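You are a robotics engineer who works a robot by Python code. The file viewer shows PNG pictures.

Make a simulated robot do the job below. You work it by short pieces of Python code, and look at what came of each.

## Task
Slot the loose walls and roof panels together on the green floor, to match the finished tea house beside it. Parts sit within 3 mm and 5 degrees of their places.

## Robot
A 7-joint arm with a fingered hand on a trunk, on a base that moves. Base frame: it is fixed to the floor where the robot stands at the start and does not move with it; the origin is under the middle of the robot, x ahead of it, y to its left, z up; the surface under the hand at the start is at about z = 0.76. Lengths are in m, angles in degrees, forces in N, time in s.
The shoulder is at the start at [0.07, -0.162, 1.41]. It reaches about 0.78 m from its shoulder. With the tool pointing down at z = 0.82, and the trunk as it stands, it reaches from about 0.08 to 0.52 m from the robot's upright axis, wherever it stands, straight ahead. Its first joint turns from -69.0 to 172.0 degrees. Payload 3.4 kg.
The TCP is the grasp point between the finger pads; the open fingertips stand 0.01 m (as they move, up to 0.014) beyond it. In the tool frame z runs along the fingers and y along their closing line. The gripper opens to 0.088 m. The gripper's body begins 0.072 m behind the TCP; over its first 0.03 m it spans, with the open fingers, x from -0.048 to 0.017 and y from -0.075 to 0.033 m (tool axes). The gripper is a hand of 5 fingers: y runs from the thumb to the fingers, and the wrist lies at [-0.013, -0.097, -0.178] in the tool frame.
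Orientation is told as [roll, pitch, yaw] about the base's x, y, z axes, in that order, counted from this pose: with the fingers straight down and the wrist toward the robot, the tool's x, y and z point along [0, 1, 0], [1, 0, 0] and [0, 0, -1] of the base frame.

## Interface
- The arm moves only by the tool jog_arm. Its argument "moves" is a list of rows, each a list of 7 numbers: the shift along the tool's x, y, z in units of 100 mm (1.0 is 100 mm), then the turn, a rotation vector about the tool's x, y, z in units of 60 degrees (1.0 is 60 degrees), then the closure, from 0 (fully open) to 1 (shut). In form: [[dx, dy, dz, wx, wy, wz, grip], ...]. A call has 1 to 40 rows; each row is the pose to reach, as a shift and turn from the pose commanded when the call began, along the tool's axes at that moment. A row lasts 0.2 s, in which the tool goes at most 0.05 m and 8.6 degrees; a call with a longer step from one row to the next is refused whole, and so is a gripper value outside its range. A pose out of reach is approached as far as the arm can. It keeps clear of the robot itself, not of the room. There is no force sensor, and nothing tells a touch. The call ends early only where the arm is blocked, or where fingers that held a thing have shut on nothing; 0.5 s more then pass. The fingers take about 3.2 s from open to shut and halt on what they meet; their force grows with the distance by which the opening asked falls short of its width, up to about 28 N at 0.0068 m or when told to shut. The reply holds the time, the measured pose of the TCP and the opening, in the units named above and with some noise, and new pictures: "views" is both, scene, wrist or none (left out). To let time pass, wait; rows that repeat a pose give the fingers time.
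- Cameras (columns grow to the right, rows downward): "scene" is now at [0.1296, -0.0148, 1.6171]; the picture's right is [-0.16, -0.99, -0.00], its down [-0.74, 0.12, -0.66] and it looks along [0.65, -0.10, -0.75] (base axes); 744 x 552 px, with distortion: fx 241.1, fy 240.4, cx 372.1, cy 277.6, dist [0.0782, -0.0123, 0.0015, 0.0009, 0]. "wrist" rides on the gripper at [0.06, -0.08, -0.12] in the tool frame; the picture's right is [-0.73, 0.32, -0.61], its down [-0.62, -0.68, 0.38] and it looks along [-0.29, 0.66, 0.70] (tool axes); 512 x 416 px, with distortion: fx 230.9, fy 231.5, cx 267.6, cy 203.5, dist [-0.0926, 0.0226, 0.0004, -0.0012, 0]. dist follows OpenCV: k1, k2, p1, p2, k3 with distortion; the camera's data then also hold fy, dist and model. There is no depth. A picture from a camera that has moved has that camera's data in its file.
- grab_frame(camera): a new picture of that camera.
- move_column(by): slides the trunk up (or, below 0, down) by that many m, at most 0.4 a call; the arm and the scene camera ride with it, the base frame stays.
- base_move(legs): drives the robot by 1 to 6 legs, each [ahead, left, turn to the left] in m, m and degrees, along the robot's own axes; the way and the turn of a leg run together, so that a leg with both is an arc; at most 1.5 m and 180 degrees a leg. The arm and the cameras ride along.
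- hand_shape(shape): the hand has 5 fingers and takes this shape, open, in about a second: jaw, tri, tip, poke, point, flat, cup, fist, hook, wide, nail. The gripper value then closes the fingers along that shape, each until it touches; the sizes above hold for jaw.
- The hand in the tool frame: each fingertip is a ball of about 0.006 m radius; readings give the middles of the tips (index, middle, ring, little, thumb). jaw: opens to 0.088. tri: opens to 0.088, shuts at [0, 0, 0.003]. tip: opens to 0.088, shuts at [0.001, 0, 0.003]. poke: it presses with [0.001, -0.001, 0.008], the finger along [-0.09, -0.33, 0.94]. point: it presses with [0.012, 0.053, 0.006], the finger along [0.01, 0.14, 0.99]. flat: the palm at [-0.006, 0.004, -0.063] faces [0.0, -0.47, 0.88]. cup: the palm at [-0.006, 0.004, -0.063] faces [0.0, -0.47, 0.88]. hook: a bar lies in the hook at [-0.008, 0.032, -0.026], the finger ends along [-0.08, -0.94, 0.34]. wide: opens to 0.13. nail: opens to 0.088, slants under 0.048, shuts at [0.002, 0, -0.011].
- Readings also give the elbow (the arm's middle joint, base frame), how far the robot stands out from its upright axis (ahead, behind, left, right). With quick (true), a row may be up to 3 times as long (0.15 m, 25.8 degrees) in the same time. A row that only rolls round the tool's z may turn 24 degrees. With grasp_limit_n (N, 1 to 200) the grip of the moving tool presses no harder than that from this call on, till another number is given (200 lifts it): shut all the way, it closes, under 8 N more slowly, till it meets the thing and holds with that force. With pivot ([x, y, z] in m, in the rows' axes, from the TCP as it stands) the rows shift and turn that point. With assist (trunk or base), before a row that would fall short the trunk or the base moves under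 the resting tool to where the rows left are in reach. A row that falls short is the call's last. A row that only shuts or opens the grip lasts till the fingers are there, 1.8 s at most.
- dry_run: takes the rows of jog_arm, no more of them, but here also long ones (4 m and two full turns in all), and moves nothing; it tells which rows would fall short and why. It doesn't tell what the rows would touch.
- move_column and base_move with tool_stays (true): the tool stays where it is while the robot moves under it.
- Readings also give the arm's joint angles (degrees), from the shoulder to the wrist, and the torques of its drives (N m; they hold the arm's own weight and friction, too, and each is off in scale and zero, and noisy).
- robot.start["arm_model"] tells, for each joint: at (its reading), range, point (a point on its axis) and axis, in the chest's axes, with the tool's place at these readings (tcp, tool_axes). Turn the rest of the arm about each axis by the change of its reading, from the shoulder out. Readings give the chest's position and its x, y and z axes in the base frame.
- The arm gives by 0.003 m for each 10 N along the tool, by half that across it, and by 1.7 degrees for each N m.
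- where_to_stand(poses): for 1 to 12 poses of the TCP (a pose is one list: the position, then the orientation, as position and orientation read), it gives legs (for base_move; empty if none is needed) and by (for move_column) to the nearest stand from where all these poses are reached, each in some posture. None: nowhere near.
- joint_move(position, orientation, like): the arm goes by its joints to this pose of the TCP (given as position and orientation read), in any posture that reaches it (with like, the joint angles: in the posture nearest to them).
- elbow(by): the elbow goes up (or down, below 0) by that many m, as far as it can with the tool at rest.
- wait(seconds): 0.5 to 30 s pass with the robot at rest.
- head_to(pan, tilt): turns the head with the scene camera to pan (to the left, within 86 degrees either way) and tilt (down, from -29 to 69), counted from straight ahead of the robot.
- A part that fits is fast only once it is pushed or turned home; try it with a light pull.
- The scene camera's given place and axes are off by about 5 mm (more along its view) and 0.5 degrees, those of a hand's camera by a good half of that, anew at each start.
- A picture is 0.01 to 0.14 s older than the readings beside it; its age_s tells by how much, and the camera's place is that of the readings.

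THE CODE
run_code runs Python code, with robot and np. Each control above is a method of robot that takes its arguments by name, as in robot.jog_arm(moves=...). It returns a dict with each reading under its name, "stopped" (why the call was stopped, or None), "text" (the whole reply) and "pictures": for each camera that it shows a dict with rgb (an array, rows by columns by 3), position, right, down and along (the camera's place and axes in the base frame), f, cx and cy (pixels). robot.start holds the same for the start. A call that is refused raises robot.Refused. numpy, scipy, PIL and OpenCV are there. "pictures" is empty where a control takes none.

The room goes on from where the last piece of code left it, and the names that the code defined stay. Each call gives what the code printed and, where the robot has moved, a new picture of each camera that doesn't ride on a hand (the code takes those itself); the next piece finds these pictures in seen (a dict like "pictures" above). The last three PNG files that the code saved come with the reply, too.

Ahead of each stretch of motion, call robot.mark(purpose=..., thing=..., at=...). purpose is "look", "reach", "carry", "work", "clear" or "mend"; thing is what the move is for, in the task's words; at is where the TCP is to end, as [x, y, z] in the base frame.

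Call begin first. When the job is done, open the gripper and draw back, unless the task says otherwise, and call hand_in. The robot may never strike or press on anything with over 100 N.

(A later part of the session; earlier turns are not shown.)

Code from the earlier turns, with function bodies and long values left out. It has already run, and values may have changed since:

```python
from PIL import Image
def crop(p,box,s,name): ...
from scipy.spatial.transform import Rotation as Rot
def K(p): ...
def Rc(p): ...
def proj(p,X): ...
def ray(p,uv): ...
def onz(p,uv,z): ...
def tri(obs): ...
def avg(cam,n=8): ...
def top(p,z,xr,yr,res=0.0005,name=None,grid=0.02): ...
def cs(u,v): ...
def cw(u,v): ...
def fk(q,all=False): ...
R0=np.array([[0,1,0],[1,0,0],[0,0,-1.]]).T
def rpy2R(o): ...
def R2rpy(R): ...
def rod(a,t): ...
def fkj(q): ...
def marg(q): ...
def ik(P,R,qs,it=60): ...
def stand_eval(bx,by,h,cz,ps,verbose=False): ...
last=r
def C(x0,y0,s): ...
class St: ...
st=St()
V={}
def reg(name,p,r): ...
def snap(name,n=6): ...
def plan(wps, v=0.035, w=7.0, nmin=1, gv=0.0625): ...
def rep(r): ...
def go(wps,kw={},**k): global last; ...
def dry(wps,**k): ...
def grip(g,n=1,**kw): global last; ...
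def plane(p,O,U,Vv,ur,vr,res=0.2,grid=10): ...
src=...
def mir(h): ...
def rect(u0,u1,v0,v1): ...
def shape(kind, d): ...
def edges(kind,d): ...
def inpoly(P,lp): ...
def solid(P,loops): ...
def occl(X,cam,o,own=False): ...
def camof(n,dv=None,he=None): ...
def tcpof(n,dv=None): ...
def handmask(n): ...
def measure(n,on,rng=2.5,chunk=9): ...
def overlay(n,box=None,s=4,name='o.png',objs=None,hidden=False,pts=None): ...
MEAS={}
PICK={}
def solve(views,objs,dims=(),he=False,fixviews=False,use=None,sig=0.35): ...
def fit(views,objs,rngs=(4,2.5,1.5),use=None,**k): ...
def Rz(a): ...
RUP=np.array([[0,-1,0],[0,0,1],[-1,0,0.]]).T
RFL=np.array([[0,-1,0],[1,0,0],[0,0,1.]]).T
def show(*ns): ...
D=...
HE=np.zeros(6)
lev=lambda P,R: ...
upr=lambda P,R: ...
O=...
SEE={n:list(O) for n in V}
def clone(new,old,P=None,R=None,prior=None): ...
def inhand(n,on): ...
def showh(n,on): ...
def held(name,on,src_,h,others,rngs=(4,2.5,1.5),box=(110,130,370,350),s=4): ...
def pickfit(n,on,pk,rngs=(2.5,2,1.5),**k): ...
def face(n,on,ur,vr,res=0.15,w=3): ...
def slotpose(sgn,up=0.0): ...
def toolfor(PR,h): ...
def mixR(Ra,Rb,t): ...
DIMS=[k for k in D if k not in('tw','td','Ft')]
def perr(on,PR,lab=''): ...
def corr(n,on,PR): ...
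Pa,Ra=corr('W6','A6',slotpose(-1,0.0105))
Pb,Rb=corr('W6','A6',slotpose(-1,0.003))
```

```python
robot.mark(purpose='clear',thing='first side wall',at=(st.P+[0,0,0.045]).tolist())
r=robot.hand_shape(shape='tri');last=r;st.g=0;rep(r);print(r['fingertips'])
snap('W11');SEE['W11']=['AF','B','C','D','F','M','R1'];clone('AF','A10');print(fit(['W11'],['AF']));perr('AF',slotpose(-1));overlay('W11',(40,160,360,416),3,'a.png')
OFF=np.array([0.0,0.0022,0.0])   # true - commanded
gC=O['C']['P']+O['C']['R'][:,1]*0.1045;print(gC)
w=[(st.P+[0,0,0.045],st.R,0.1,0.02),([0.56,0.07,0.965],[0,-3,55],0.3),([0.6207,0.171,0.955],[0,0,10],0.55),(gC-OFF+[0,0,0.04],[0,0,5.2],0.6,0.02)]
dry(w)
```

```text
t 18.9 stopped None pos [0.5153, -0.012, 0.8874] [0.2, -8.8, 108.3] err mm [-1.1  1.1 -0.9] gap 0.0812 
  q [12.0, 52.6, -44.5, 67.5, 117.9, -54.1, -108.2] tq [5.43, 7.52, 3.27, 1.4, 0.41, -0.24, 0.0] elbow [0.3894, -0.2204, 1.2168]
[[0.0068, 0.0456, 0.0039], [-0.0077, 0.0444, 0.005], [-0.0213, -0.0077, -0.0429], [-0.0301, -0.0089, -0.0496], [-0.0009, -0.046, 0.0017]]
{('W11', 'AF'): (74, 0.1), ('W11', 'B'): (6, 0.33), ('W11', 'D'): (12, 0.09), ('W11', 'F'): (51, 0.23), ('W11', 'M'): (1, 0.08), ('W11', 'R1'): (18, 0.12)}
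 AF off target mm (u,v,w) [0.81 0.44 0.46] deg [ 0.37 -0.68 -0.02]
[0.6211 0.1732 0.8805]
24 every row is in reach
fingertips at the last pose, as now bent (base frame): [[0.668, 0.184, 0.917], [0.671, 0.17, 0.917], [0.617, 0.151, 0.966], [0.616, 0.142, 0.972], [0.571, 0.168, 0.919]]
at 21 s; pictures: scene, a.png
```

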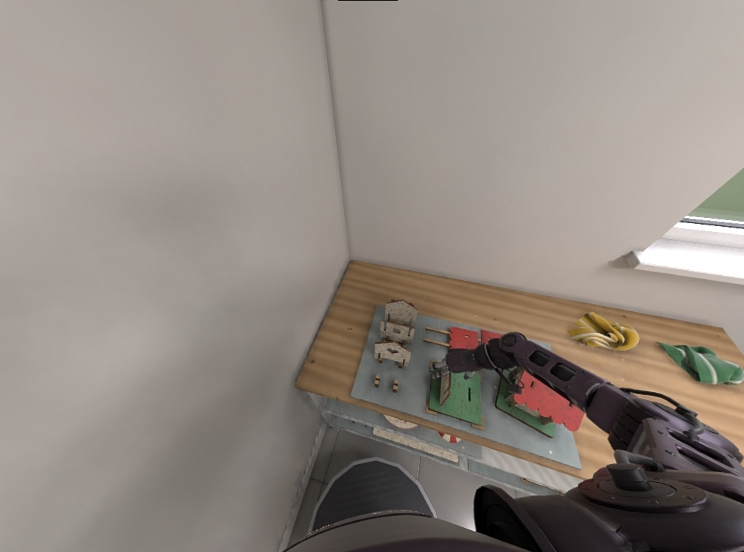

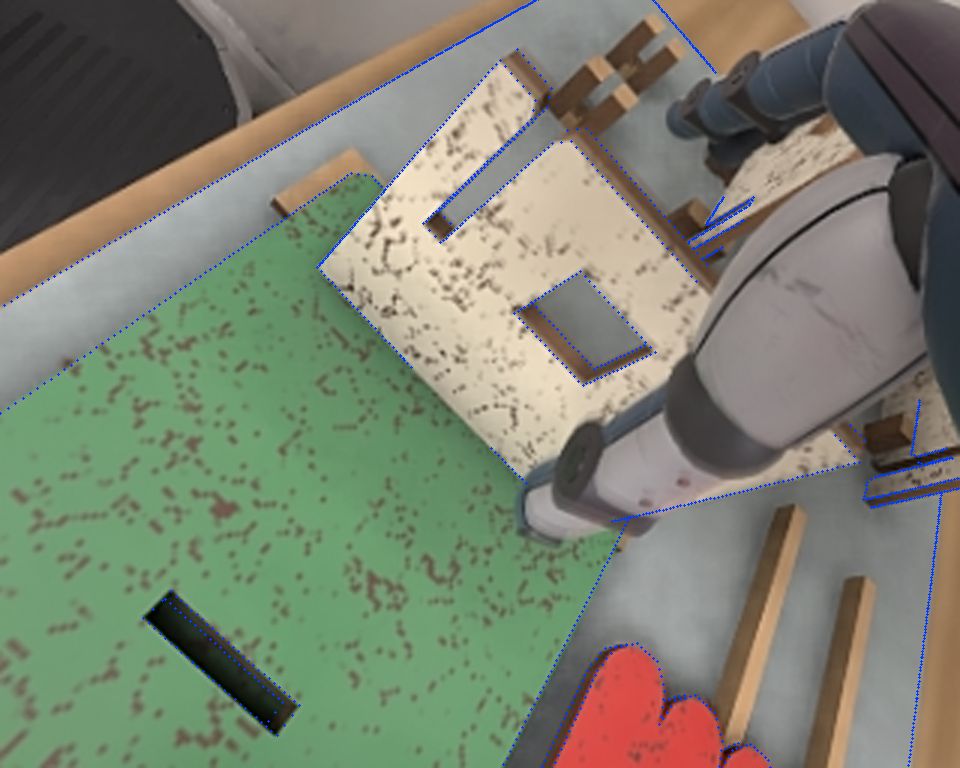

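```python
robot.mark(purpose='reach',thing='second side wall',at=gC.tolist())
r=go(w);print(r['fingertips'])
def loc(name,see,free=(),box=(0,0,512,416),s=2,rngs=(5,3,1.5)):
    snap(name);SEE[name]=list(see);print(fit([name],list(free),rngs=rngs));print('dv',V[name]['dv'].round(2),'true-cmd',((tcpof(name)[0]-st.P)*1000).round(2),Rot.from_matrix(tcpof(name)[1]@st.R.T).as_rotvec(degrees=True).round(2))
    P,R=tcpof(name);overlay(name,box,s,'a.png',pts=P+V[name]['tips']@R.T)
loc('W12',['B','C','D','M','R1','R2'],box=(60,100,440,416),s=3)
```

```text
t 26.7 stopped None pos [0.6217, 0.1732, 0.9206] [0.2, 0.2, 5.2] err mm [0.6 2.2 0.1] gap 0.0348 
  q [19.8, 17.1, -31.3, 77.7, -5.8, -64.5, 57.0] tq [8.51, 1.67, 2.21, 4.28, -0.27, 0.23, 0.02] elbow [0.3643, -0.0528, 1.1352]
[[0.0077, 0.0231, 0.003], [-0.0078, 0.0223, 0.0027], [-0.0211, -0.006, -0.0462], [-0.0305, -0.0071, -0.0516], [0.0002, -0.0235, 0.0023]]
{('W12', 'B'): (76, 0.21), ('W12', 'C'): (59, 0.12), ('W12', 'D'): (49, 0.09), ('W12', 'R1'): (42, 0.19), ('W12', 'R2'): (27, 0.24)}
dv [-0.55 -0.06 -1.05 -0.09  0.02 -0.03] true-cmd [ 0.05  2.16 -0.99] [ 0.09  0.23 -0.03]
at 27 s; pictures: scene, a.png
```

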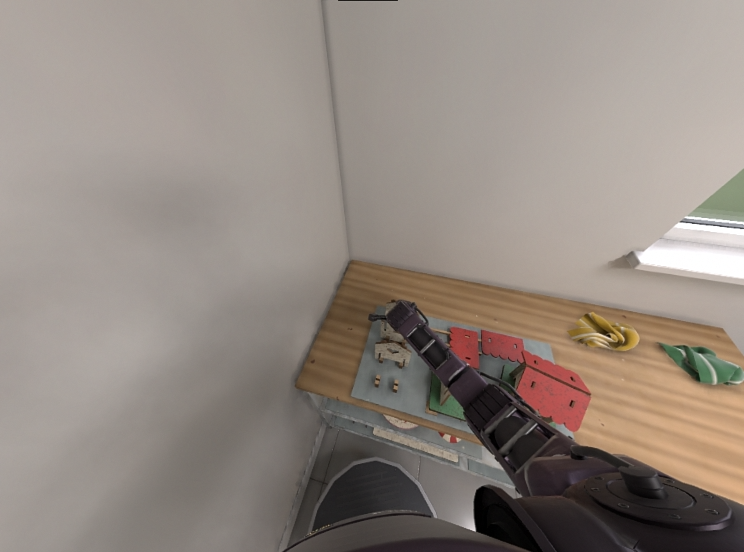

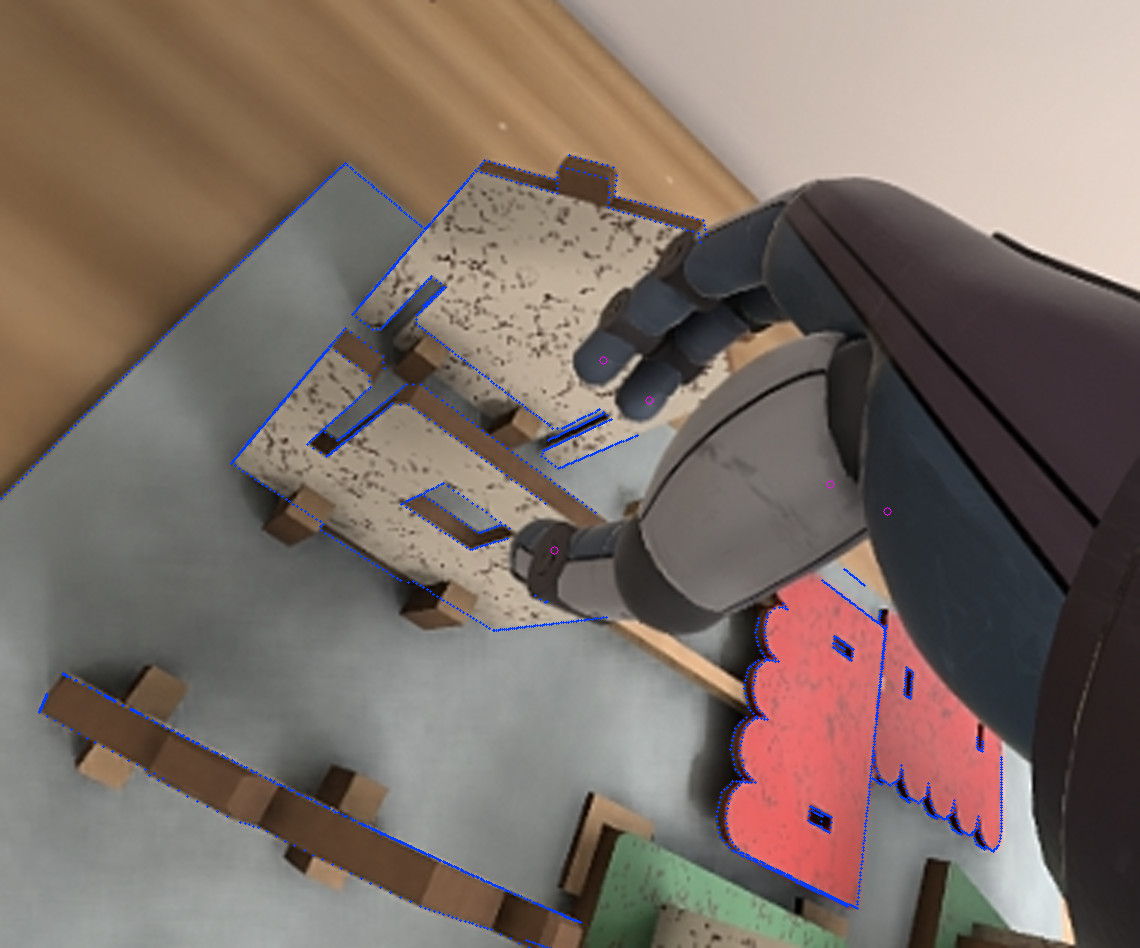

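```python
go([(gC-OFF+[0,0,0.0005],[0,0,5.2],0.77)],v=0.015)
grip(1.0)
robot.mark(purpose='carry',thing='second side wall',at=(slotpose(1)[0]+[0,0,0.104]).tolist())
go([(st.P+[0,0,0.04],st.R,1)],v=0.013);print(last['fingertips'])
B0=R0.T@RUP
held('W13','C13','C',(np.array([0,0,0.104]),B0),['B','D','M','R1','R2'],rngs=(6,4,2.5,1.5))
```

```text
t 27.7 stopped None pos [0.6218, 0.1716, 0.8789] [0.2, 0.2, 5.2] err mm [ 0.7  0.6 -2.1] gap 0.0186 
  q [20.2, 14.6, -31.7, 67.4, -8.6, -55.9, 59.3] tq [9.49, 0.74, 1.64, 3.82, -0.35, 0.37, 0.04] elbow [0.3604, -0.0383, 1.1374]
t 29.3 stopped None pos [0.6222, 0.172, 0.8787] [0.2, 0.1, 5.2] err mm [ 1.1  1.  -2.3] gap 0.0003 
  q [20.2, 14.5, -31.7, 67.2, -8.7, -55.9, 59.4] tq [8.89, 0.95, 1.52, 3.97, -0.32, 0.36, 0.08] elbow [0.362, -0.0401, 1.1351]
  tips [[0.0077, 0.006, 0.0028], [-0.0071, 0.0059, 0.003], [-0.02, -0.006, -0.0503], [-0.0298, -0.0073, -0.0564], [-0.0002, -0.0054, 0.002]]
t 30.5 stopped None pos [0.6205, 0.1732, 0.9196] [0.2, 0.1, 5.2] err mm [-0.6  2.2 -1.4] gap 0.0002 
  q [19.9, 17.3, -31.9, 77.7, -5.7, -64.5, 57.7] tq [9.62, 1.76, 2.19, 4.14, -0.33, 0.25, 0.02] elbow [0.3646, -0.0509, 1.1391]
[[0.0077, 0.006, 0.0028], [-0.0078, 0.0056, 0.0029], [-0.0214, -0.0039, -0.0558], [-0.0309, -0.0051, -0.059], [-0.0002, -0.0054, 0.002]]
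{('W13', 'C13'): (56, 0.07), ('W13', 'B'): (51, 0.09), ('W13', 'D'): (27, 0.08), ('W13', 'M'): (71, 0.03), ('W13', 'R1'): (43, 0.14), ('W13', 'R2'): (27, 0.19)}
C13 [616.9 174.2 815.8] [0.35 2.13 3.89] sd [0.18 0.17 0.5  0.1  0.13 0.13]
dv [-0.22  0.07  0.11 -0.06  0.21  0.  ] true-cmd [-0.82  2.29 -1.33] [ 0.13  0.33 -0.  ]
in hand [  0.93  -2.73 103.93] [1.8  0.22 1.32]
at 31 s; pictures: scene, a.png
```

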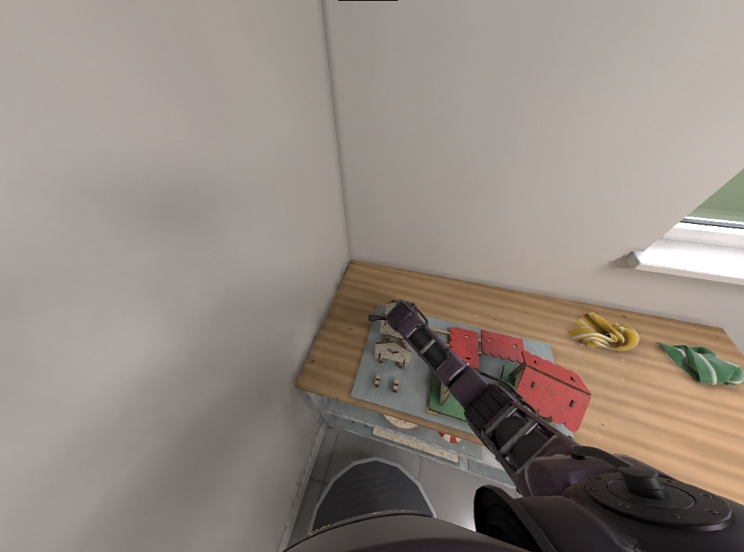

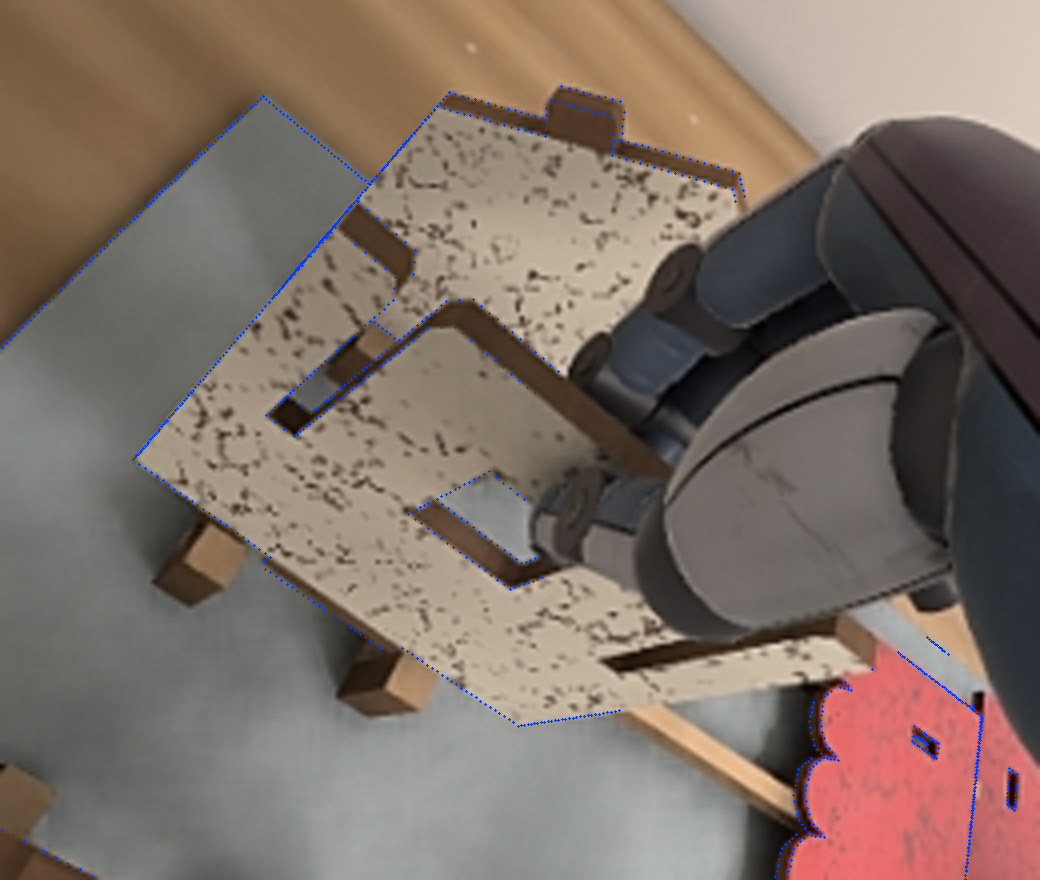

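```python
from scipy.spatial import cKDTree
def cloud(o,step=4):
    loops,t=shape(o['kind'],D);a=np.array(loops[0]);g=np.stack(np.meshgrid(np.arange(a[:,0].min(),a[:,0].max(),step),np.arange(a[:,1].min(),a[:,1].max(),step)),-1).reshape(-1,2);g=np.vstack([g[solid(g,loops)],a])
    return np.vstack([np.c_[g,np.full(len(g),w)] for w in(-t/2,t/2)])/1000@o['R'].T+o['P']
PITCH=35.0
def roofpose(Fp,Fr,sgn,up=0.0):
    # Fp: floor top centre, Fr: floor axes (u right, v ahead); sgn -1 left, +1 right
    a=np.radians(PITCH);dn=Fr@np.array([sgn*np.cos(a),0,-np.sin(a)]);n=Fr@np.array([sgn*np.sin(a),0,np.cos(a)])
    return Fp+Fr[:,2]*D['Hp']/1000+dn*(D['gm']-D['rm'])/1000+n*(0.003+up),np.array([np.cross(-dn,n),-dn,n]).T
MP=np.array([0.578,-0.262,0.7818]);MR=Rz(81)@RFL
for sg,nm in[(-1,'Mr1'),(1,'Mr2')]:
    P,R=roofpose(MP,MR,sg);O[nm]=dict(kind='roof',P=P,R=R)
O['MF']=dict(kind='floor',P=MP-[0,0,0.007],R=MR,skip=set(range(8,32)),prior=lev)
def handpts(g,wide=False):
    hw=(0.071 if wide else 0.05)*(1-g)+0.006*g;S=[]
    for t in np.linspace(0,1,6):
        for x in ([0.007,-0.008,-0.023,-0.036] if wide else [0.007,-0.008]): S.append([x,hw+(0.03-hw)*t*t+0.012*np.sin(np.pi*t),0.003-0.075*t,0.006+0.005*t])
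        S.append([0,-hw+(-0.045+hw)*t,0.003-0.06*t,0.007+0.01*t])
    for x in(-0.035,-0.015,0.005):
        for y,z in[(0.02,-0.085),(-0.02,-0.09),(-0.06,-0.09),(-0.05,-0.12),(0.02,-0.05)]: S.append([x,y,z,0.016])
    S+=[[0.06,-0.08,-0.125,0.025],[-0.013,-0.097,-0.178,0.045],[-0.013,-0.07,-0.14,0.04]]
    return np.array(S)
def clear(wps,obst,hold=None,wide=False,**k):
    rows=plan(wps,**k)[0];T={n:cKDTree(cloud(O[n])) for n in obst};out=[]
    for r in rows:
        P=st.P+st.R@np.array(r[:3])/10;R=st.R@Rot.from_rotvec(np.radians(np.array(r[3:6])*60)).as_matrix();H=handpts(r[6],wide)
        dh=min((round(1000*(T[n].query(H[:,:3]@R.T+P)[0]-H[:,3]).min()),n) for n in obst);s='%d%s'%dh
        if hold: c=cloud(dict(kind=hold[0],P=P+R@hold[1][0],R=R@hold[1][1]));s+='/%d%s'%min((round(1000*T[n].query(c)[0].min()),n) for n in obst)
        out.append(s)
    print('clearance hand/part:',' '.join(out))
hC=inhand('W13','C13');P,R=toolfor(slotpose(1,0.018),hC);OFF=np.array([0.0003,0.0025,-0.0005])
w=[([0.632,0.05,0.925],[0,0,15],1),([0.62,-0.075,0.925],[0,0,52],1),(P-OFF+[0.012,0.001,0.012],mixR(rpy2R([0,0,52]),R,0.92),1),(P-OFF,R,1,0.012)]
clear(w,['B','D','AF','Mr1','Mr2','R1','F'],('side',hC))
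dr=robot.dry_run(moves=plan(w)[0])['text'];print(dr)
```

```text
clearance hand/part: 50B/71B 55B/64F 69B/57F 75AF/42R1 58AF/36R1 49AF/28R1 52AF/27R1 60AF/13AF 67AF/18AF 68AF/27R1 65Mr1/27R1 58Mr1/28R1 55Mr1/28F 53Mr1/26F 53Mr1/24F 53Mr1/22F 51Mr1/17F 48Mr1/10F
every row is in reach
fingertips at the last pose, as now bent (base frame): [[0.518, -0.09, 0.9], [0.532, -0.088, 0.9], [0.547, -0.098, 0.958], [0.557, -0.098, 0.962], [0.526, -0.101, 0.901]]
at 31 s; pictures: scene
```

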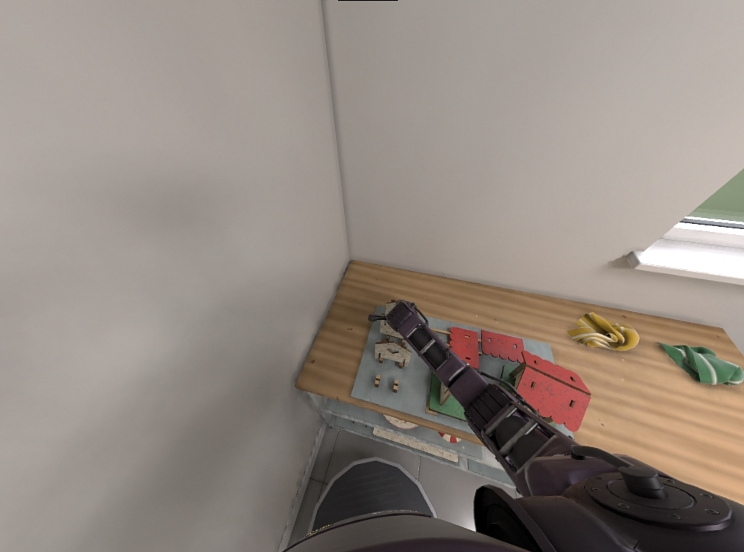

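```python
w=[([0.64,0.04,0.928],[0,0,15],1),([0.635,-0.085,0.928],[0,0,48],1),(P-OFF+[0.012,0.001,0.012],mixR(rpy2R([0,0,48]),R,0.92),1),(P-OFF,R,1,0.012)]
clear(w,['B','D','AF','Mr1','Mr2','R1','F'],('side',hC))
go(w)
held('W14','C14','C13',hC,['AF','B','D','F','M','R1'],box=(40,160,400,416),s=3)
perr('C14',slotpose(1));print(last['fingertips'])
```

```text
clearance hand/part: 52B/71D 58B/69F 66D/63F 81D/47R1 67AF/39R1 58AF/32R1 61AF/30R1 75AF/29AF 79Mr2/30R1 70Mr2/30R1 65Mr1/30R1 59Mr1/29R1 55Mr1/29R1 53Mr1/29F 53Mr1/27F 53Mr1/24F 53Mr1/21F 51Mr1/16F 48Mr1/10F
t 34.7 stopped None pos [0.5257, -0.0958, 0.9029] [-0.1, -2.1, 96.6] err mm [ 0.1  1.  -1.4] gap 0.0002 
  q [-1.1, 63.1, -36.0, 74.5, 120.7, -45.6, -102.8] tq [3.76, 9.64, 3.43, 1.09, 0.29, -0.06, 0.1] elbow [0.371, -0.2667, 1.2544]
{('W14', 'C14'): (55, 0.05), ('W14', 'AF'): (36, 0.15), ('W14', 'B'): (33, 0.25), ('W14', 'F'): (40, 0.33), ('W14', 'M'): (31, 0.24), ('W14', 'R1'): (33, 0.18)}
C14 [525.8 -94.7 799.1] [-0.13  0.07 95.19] sd [0.17 0.18 0.42 0.14 0.1  0.13]
dv [ 0.29  0.79  0.03  0.24 -0.07  0.05] true-cmd [ 0.35  1.77 -1.33] [ 0.51  0.1  -0.07]
in hand [  0.49  -3.91 103.77] [2.4  0.04 1.46]
 C14 off target mm (u,v,w) [ 0.36 17.3   0.97] deg [-0.08 -0.21  0.13]
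[[0.0077, 0.006, 0.0028], [-0.0078, 0.0056, 0.0029], [-0.0214, -0.0039, -0.0558], [-0.0309, -0.0051, -0.059], [-0.0013, -0.0062, 0.0016]]
at 35 s; pictures: scene, a.png
```

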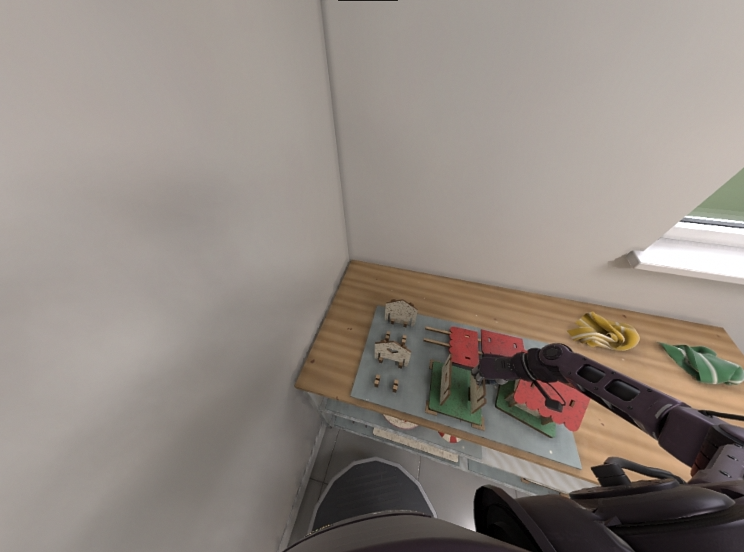

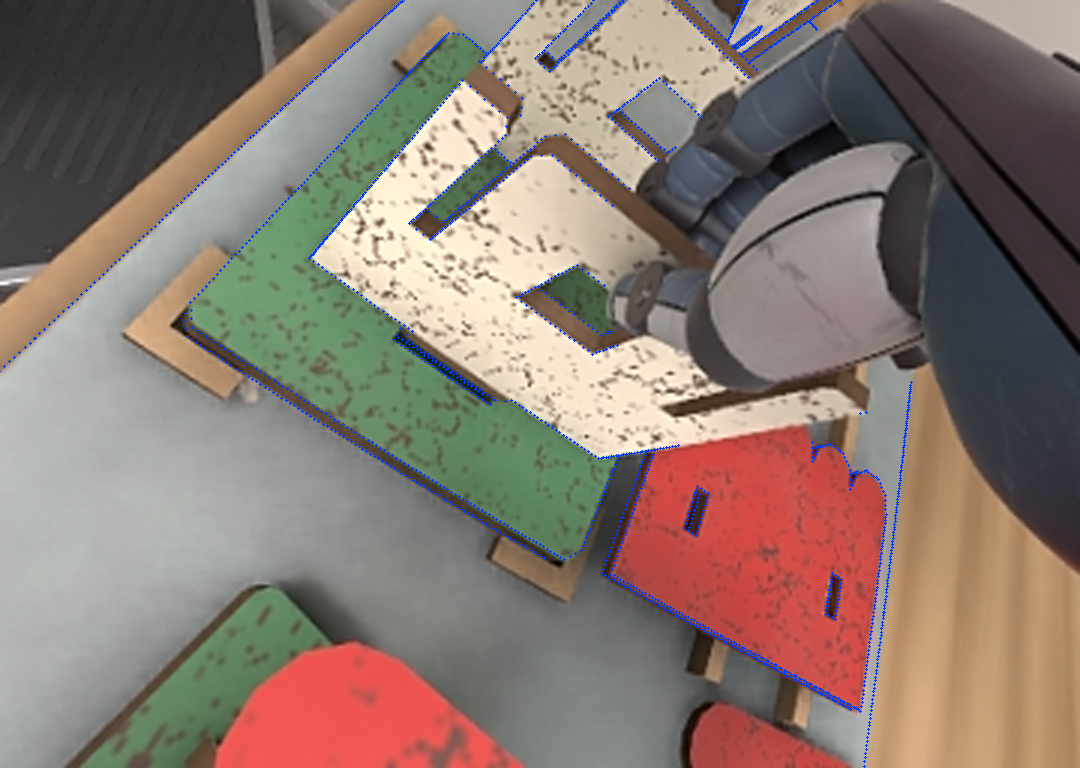

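```python
def retire(on,old,views):
    O[old]=dict(O[on])
    for n in views:
        if on in SEE[n]:
            SEE[n]=[old if k==on else k for k in SEE[n]]
            if (n,on) in MEAS: MEAS[n,old]=MEAS.pop((n,on))
retire('F','F0',['W%d'%i for i in range(11)])
SEE['W12']+=['F','AF'];SEE['W13']+=['F','AF'];SEE['W14']+=['R2']
VW=['W0','W1','W2','W3','W4','W5','W6','W11','W12','W13','W14'];OB=sorted({k for n in VW for k in SEE[n]})
s=fit(VW,OB,rngs=(1.8,1.3),he=True,dims=DIMS);print({k:v for k,v in s.items() if k[0] in('W11','W12','W14','h')})
show(*OB);print(HE,*[V[n]['dv'].round(2) for n in VW],sep='\n');print({k:round(float(v),1) for k,v in D.items()})
perr('C14',slotpose(1));perr('AF',slotpose(-1))
```

```text
{('W11', 'AF'): (74, 0.1), ('W11', 'B'): (6, 0.14), ('W11', 'D'): (12, 0.07), ('W11', 'F'): (51, 0.05), ('W11', 'M'): (1, 0.07), ('W11', 'R1'): (17, 0.05), ('W12', 'B'): (75, 0.14), ('W12', 'C'): (59, 0.08), ('W12', 'D'): (47, 0.09), ('W12', 'R1'): (43, 0.07), ('W12', 'R2'): (27, 0.18), ('W12', 'F'): (14, 0.03), ('W12', 'AF'): (5, 0.06), ('W14', 'C14'): (55, 0.06), ('W14', 'AF'): (34, 0.08), ('W14', 'B'): (34, 0.13), ('W14', 'F'): (41, 0.11), ('W14', 'M'): (29, 0.02), ('W14', 'R1'): (32, 0.12), ('W14', 'R2'): (8, 0.02), 'he_sd': array([0.6 , 0.63, 2.36, 0.07, 0.06, 0.14])}
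A [461.7 157.8 776.2] [0.   0.   5.23] sd [0.53 0.49 2.46 0.08 0.09 0.15]
A3 [462.4 157.9 775.4] [ 0.1  -1.74  5.31] sd [0.58 0.5  2.54 0.11 0.18 0.21]
A4 [441.7 155.7 817.2] [ -4.63   9.06 -13.54] sd [0.57 0.52 2.45 0.12 0.16 0.18]
A5 [513.2  -4.4 804.4] [  1.83  -1.04 100.32] sd [0.45 0.42 2.45 0.16 0.14 0.18]
A6 [516.5 -10.3 794.3] [ 0.02 -0.06 95.66] sd [0.45 0.42 2.45 0.16 0.14 0.18]
AF [518.8 -10.9 781.8] [-0.04 -0.32 94.57] sd [0.46 0.42 2.46 0.17 0.11 0.18]
B [541.5 165.4 767.5] [0.03 0.05 5.2 ] sd [0.46 0.4  2.5  0.06 0.07 0.14]
C [621.7 172.9 776. ] [-0.02 -0.04  5.21] sd [0.46 0.4  2.46 0.07 0.13 0.16]
C13 [617.5 174.1 815.8] [0.35 1.91 3.85] sd [0.47 0.43 2.48 0.12 0.16 0.19]
C14 [525.9 -95.5 799. ] [-0.25  0.15 95.05] sd [0.56 0.53 2.48 0.16 0.12 0.19]
D [701.5 180.2 767.1] [-0.02  0.13  5.23] sd [0.54 0.48 2.51 0.07 0.16 0.2 ]
F [521.9 -52.6 774.6] [0.01 0.01 4.75] sd [0.49 0.43 2.45 0.05 0.05 0.15]
F0 [521.5 -52.7 774.8] [ 0.02 -0.    5.32] sd [0.48 0.43 2.44 0.04 0.05 0.14]
M [601.1 -44.9 766.2] [-0.   -0.01  5.29] sd [0.88 1.22 2.62 0.05 0.05 0.14]
R1 [ 686.1 -110.2  781.7] [ -0.02  -0.01 -84.18] sd [0.59 0.57 2.45 0.05 0.05 0.16]
R2 [ 785.8 -188.6  769.6] [-0.02  0.01  5.2 ] sd [0.87 0.83 2.48 0.05 0.05 0.26]
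[ 0.2181  3.5956 -0.0517 -0.2798 -0.1812 -0.029 ]
[-1.15 -1.11  0.19 -0.06 -0.02  0.11]
[-0.4  -0.02  0.23  0.09 -0.08  0.07]
[-0.62  0.57 -0.16  0.06 -0.04 -0.08]
[ 0.38 -0.48  0.31 -0.03  0.06  0.08]
[ 0.73 -0.05 -0.34  0.07  0.01 -0.02]
[-0.22 -0.47 -0.06 -0.05 -0.   -0.11]
[-1.01 -0.15  0.39 -0.02  0.06  0.11]
[ 1.36  0.48  0.13 -0.06 -0.08 -0.06]
[-0.19 -0.15 -0.74  0.01 -0.07 -0.01]
[0.11 0.12 0.19 0.   0.07 0.02]
[-0.03  0.25 -0.03  0.09 -0.16 -0.03]
{'Ls': 58.2, 'Hs': 115.2, 'cs': 42.1, 'hs': 3.2, 'sb': 57.4, 'ww': 13.0, 'w0': 60.2, 'w1': 90.0, 't': 6.0, 'tw': 19.8, 'td': 8.5, 'Wg': 58.2, 'cg': 42.1, 'He': 114.8, 'Hp': 155.5, 'gm': 35.8, 'gb': 8.1, 'gh': 10.2, 'ar': 25.4, 'gt': 57.5, 'Fa': 75.3, 'Fb': 75.3, 'cf': 42.1, 'fs': 3.3, 'fl': 20.3, 'Ft': 14.0, 'Lr': 70.4, 'Wr': 97.6, 'cr': 42.3, 'rs': 3.4, 'rm': 35.3, 'rb': 8.3, 'tr': 5.6, 'Ma': 319.7, 'Mb': 180.1}
 C14 off target mm (u,v,w) [ 0.49 17.35  0.97] deg [-0.15  0.29  0.26]
 AF off target mm (u,v,w) [0.36 0.23 0.38] deg [ 0.31 -0.18  0.05]
at 35 s; pictures: none, as the robot has not moved
```

```python
Pa,Ra=corr('W14','C14',slotpose(1,0.012));Pb,Rb=corr('W14','C14',slotpose(1,0.0035))
robot.mark(purpose='work',thing='second side wall',at=(Pb-[0,0,0.004]).tolist())
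go([(Pa,Ra,1,0.003),(Pb,Rb,1,0.003)])
held('W15','C15','C14',inhand('W14','C14'),['AF','B','D','F','M','R1','R2'],box=(40,160,400,416),s=3)
perr('C15',slotpose(1))
if O['C15']['P'][2]-slotpose(1)[0][2]<0.0048:
    go([(st.P-[0,0,O['C15']['P'][2]-slotpose(1)[0][2]+0.003],st.R,1)],v=0.0025)
    held('W16','C16','C15',inhand('W15','C15'),['AF','B','D','F','M','R1','R2'],box=(40,160,400,416),s=3)
    perr('C16',slotpose(1))
```

```text
t 36.0 stopped None pos [0.5247, -0.0931, 0.8895] [-0.1, -2.1, 96.6] err mm [-0.9  3.  -0.9] gap 0.0002 
  q [-0.1, 60.4, -36.2, 71.0, 120.0, -46.5, -104.6] tq [4.55, 9.45, 3.32, 1.1, 0.31, -0.15, 0.05] elbow [0.3679, -0.2634, 1.2434]
{('W15', 'C15'): (54, 0.05), ('W15', 'AF'): (35, 0.08), ('W15', 'B'): (36, 0.14), ('W15', 'F'): (42, 0.17), ('W15', 'M'): (2, 0.09), ('W15', 'R1'): (34, 0.09), ('W15', 'R2'): (6, 0.03)}
C15 [525.3 -94.3 785.1] [-0.2   0.21 94.95] sd [0.16 0.17 0.42 0.13 0.1  0.12]
dv [ 0.46 -1.2  -0.51  0.02 -0.09 -0.12] true-cmd [-0.41  1.8  -1.42] [ 0.15 -0.2   0.05]
in hand [  0.18  -3.88 103.83] [ 2.32 -0.04  1.53]
 C15 off target mm (u,v,w) [-0.01  3.48 -0.21] deg [-0.21  0.2   0.22]
t 36.9 stopped None pos [0.5259, -0.094, 0.8852] [-0.2, -2.1, 96.5] err mm [0.3 2.1 1.3] gap 0.0002 
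  q [0.2, 59.6, -36.2, 69.9, 119.8, -46.7, -105.1] tq [3.18, 8.28, 2.19, 0.51, -0.04, -0.2, -0.01] elbow [0.3679, -0.2613, 1.2392]
{('W16', 'C16'): (56, 0.04), ('W16', 'AF'): (35, 0.08), ('W16', 'B'): (33, 0.14), ('W16', 'F'): (42, 0.12), ('W16', 'M'): (2, 0.02), ('W16', 'R1'): (36, 0.1), ('W16', 'R2'): (5, 0.09)}
C16 [525.1 -94.7 781.4] [-0.01  0.64 95.02] sd [0.13 0.25 0.42 0.23 0.09 0.19]
dv [-0.85  0.13 -0.17  0.1  -0.06 -0.01] true-cmd [-0.52  2.23  1.1 ] [ 0.24 -0.27  0.05]
in hand [  0.55  -4.75 103.53] [2.84 0.24 1.46]
 C16 off target mm (u,v,w) [-0.3  -0.21  0.09] deg [-0.65  0.27  0.03]
at 37 s; pictures: scene, a.png
```

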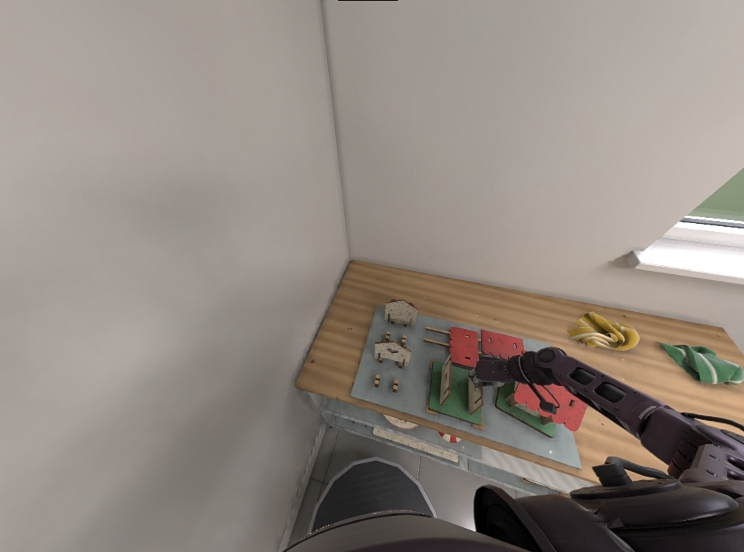

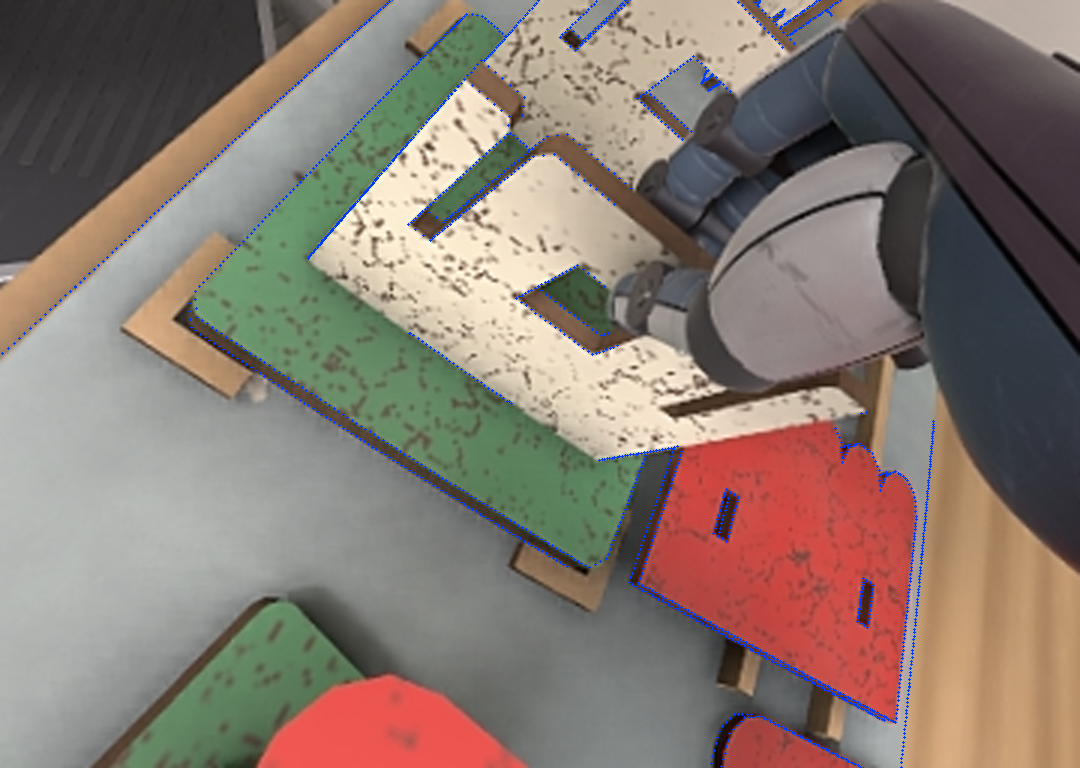

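```python
def go2(g0,wps,**k):
    # open first, then follow the path, in one call
    global last
    st.g=g0;rows,P,R,g=plan(wps,**k);r=robot.jog_arm(moves=[[0,0,0,0,0,0,g0]]+rows);last=r;st.P,st.R,st.g=P,R,g;rep(r)
    if r['stopped']: print(r['text'])
    return r
clone('CF','C16')
OFF=np.array([0.0002,0.002,-0.0012])
gD=O['D']['P']+O['D']['R'][:,1]*0.138;print(gD)
w=[(st.P+[0,0,0.05],st.R,0.65,0.022),([0.62,0.05,0.96],[0,0,50],0.62),(gD-OFF+[0,0,0.047],[0,0,5.2],0.6)]
g_=st.g;st.g=0.68;clear(w,['B','D','AF','CF','Mr1','Mr2']);dr=robot.dry_run(moves=plan(w+[(gD-OFF,[0,0,5.2],0.6)])[0])['text'];print(dr);st.g=g_
if dr.startswith('every'):
    robot.mark(purpose='clear',thing='second side wall',at=st.P.tolist())
    grip(0.68)
    snap('W17');SEE['W17']=['AF','CF','B','D','F','M','R1','R2']
    robot.mark(purpose='reach',thing='plain gable wall',at=gD.tolist())
    go(w)
    loc('W18',['D','M','R1','R2'],box=(60,100,440,416),s=3)
    print(fit(['W17'],['AF','CF','F'],rngs=(3,2,1.3)));show('F');perr('AF',slotpose(-1));perr('CF',slotpose(1))
```

```text
[0.7018 0.1803 0.9051]
clearance hand/part: 9CF 19CF 31CF 37CF 39CF 41CF 45CF 47AF 51AF 52AF 63AF 78AF 76D 61D 47D 38D 34D 28D 26D 28D
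every row is in reach
fingertips at the last pose, as now bent (base frame): [[0.707, 0.188, 0.902], [0.708, 0.173, 0.902], [0.699, 0.159, 0.96], [0.699, 0.149, 0.964], [0.695, 0.179, 0.903]]
t 38.4 stopped None pos [0.523, -0.0938, 0.8839] [0.0, -2.0, 96.4] err mm [-2.6  2.3 -0. ] gap 0.0287 
  q [0.2, 59.3, -36.3, 69.5, 119.7, -46.8, -105.4] tq [3.76, 9.72, 3.33, 1.22, 0.33, -0.15, 0.08] elbow [0.3637, -0.2559, 1.2356]
  tips [[0.0076, 0.0206, 0.0032], [-0.0075, 0.0203, 0.0026], [-0.021, -0.0071, -0.0468], [-0.0309, -0.0055, -0.0526], [-0.0004, -0.021, 0.0025]]
t 43.1 stopped None pos [0.7007, 0.1785, 0.9523] [0.0, -0.1, 5.1] err mm [-0.9  0.2 -1. ] gap 0.034 
  q [34.6, 18.5, -35.6, 61.9, 3.7, -59.7, 53.5] tq [11.14, 2.19, 2.13, 3.97, -0.39, 0.36, 0.09] elbow [0.4221, -0.0265, 1.1774]
{('W18', 'D'): (47, 0.08), ('W18', 'M'): (11, 0.08), ('W18', 'R1'): (31, 0.1), ('W18', 'R2'): (23, 0.06)}
dv [ 0.89  0.41  0.45 -0.05  0.04  0.04] true-cmd [-0.01  0.59 -0.54] [-0.04 -0.06 -0.06]
{('W17', 'AF'): (41, 0.05), ('W17', 'CF'): (59, 0.08), ('W17', 'B'): (34, 0.1), ('W17', 'F'): (42, 0.16), ('W17', 'M'): (2, 0.04), ('W17', 'R1'): (37, 0.09), ('W17', 'R2'): (5, 0.08)}
F [521.3 -52.4 775.5] [0.01 0.01 4.63] sd [0.24 0.23 0.5  0.05 0.05 0.11]
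 AF off target mm (u,v,w) [ 0.29 -0.97  0.19] deg [-0.68  0.07 -0.2 ]
 CF off target mm (u,v,w) [-0.19 -0.25 -0.1 ] deg [-0.09  0.46 -0.09]
at 43 s; pictures: scene, a.png
```

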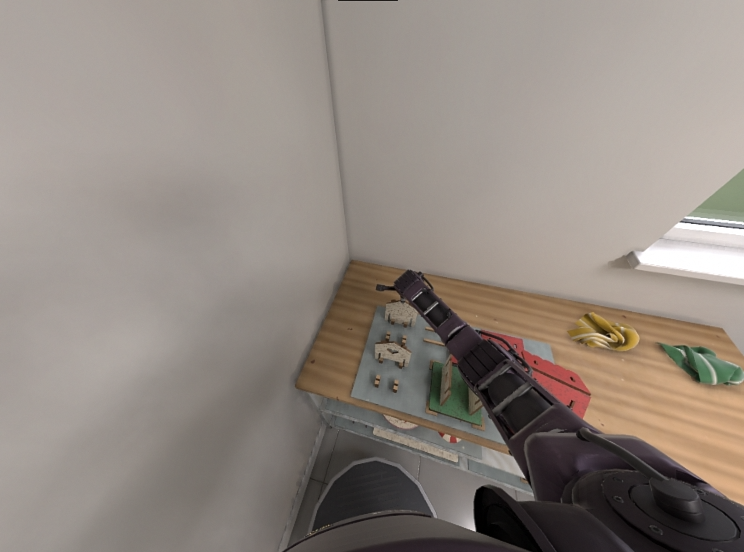

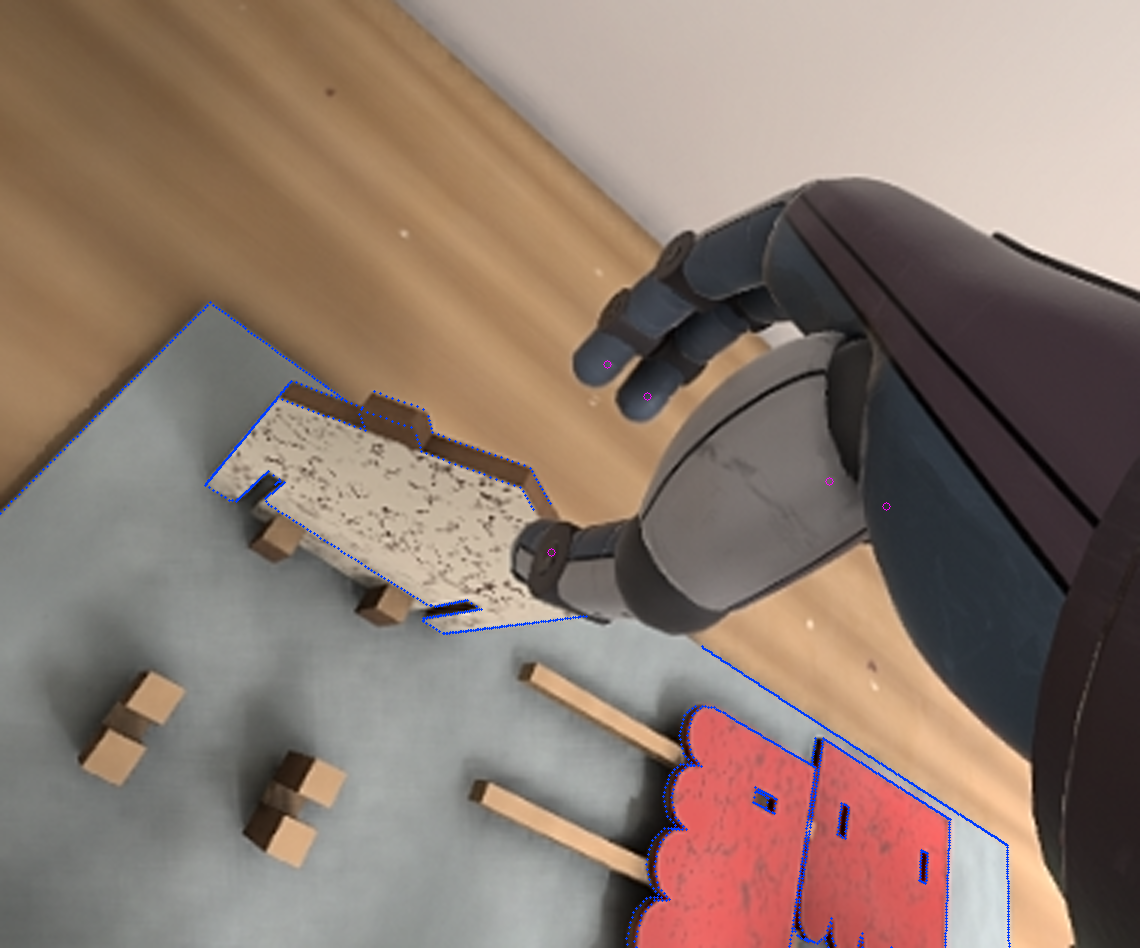

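```python
_M,_P=MEAS,PICK
src=src.replace("    if kind=='gable':\n","    if kind=='gable0': return shape('gable',{**d,'ar':0})\n    if kind=='gable':\n").replace("['side','gable','floor'","['side','gable','gable0','floor'").replace("in('side','gable')","in('side','gable','gable0')").replace("MEAS={};PICK={}","")
exec(src);O['D']['kind']='gable0'
go([(gD-[0,0.0007,-0.001],[0,0,5.25],0.77)],v=0.016)
grip(1.0)
def gablepose(sgn,up=0.0):
    F=O['F'];P=F['P']+F['R']@np.array([0,sgn*D['cs'],D['Ft']/2])/1000;P[2]=0.7816+up;return P,F['R']@RFL.T@RUP
robot.mark(purpose='carry',thing='plain gable wall',at=(gablepose(1)[0]+[0,0,0.138]).tolist())
go([(st.P+[0,0,0.05],st.R,1)],v=0.015);print(last['fingertips'])
held('W19','D19','D',(np.array([0,-0.003,0.138]),Rot.from_rotvec([np.radians(1.5),0,0]).as_matrix()@B0),['M','R1','R2'],rngs=(6,4,2.5,1.5))
Image.fromarray(face('W19','D19',(-65,65),(-10,70),0.12)).save('b.png')
```

```text
t 44.3 stopped None pos [0.7014, 0.1813, 0.9041] [0.1, 0.0, 5.2] err mm [-0.4  1.7 -2. ] gap 0.0208 
  q [36.3, 13.8, -36.1, 46.1, 0.9, -47.9, 54.9] tq [11.48, 1.54, 1.81, 3.78, -0.31, 0.3, 0.07] elbow [0.4201, 0.0003, 1.1796]
t 45.8 stopped None pos [0.7012, 0.1799, 0.9038] [-0.1, 0.0, 5.2] err mm [-0.6  0.3 -2.3] gap 0.0 
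  q [36.3, 13.8, -36.1, 45.9, 0.7, -47.7, 55.1] tq [11.52, 0.91, 1.58, 3.37, -0.34, 0.32, 0.09] elbow [0.4184, 0.0036, 1.1816]
  tips [[0.0083, 0.0043, 0.0041], [-0.0074, 0.0055, 0.0024], [-0.0211, -0.0058, -0.0495], [-0.0301, -0.0074, -0.0547], [-0.0004, -0.0083, 0.0026]]
t 47.1 stopped None pos [0.7009, 0.1806, 0.955] [-0.1, 0.1, 5.2] err mm [-0.9  1.  -1.1] gap 0.0 
  q [35.0, 18.9, -36.4, 62.5, 4.6, -60.3, 53.9] tq [12.42, 2.17, 2.57, 3.79, -0.29, 0.33, 0.01] elbow [0.4276, -0.0258, 1.1811]
[[0.0083, 0.0043, 0.0041], [-0.0077, 0.0044, 0.0022], [-0.0209, -0.0049, -0.0547], [-0.0308, -0.0055, -0.0587], [-0.0004, -0.0083, 0.0026]]
{('W19', 'D19'): (51, 0.14), ('W19', 'M'): (10, 0.13), ('W19', 'R1'): (29, 0.09), ('W19', 'R2'): (24, 0.11)}
D19 [697.4 177.8 817.2] [-0.42  1.67  6.89] sd [0.39 0.4  0.73 0.12 0.15 0.16]
dv [ 0.58 -0.36  0.21  0.09 -0.05  0.02] true-cmd [-0.32  0.62 -0.88] [-0.02  0.05 -0.03]
in hand [ -2.03  -4.22 138.06] [ 1.62 -0.43 -1.67]
at 47 s; pictures: scene, a.png, b.png
```

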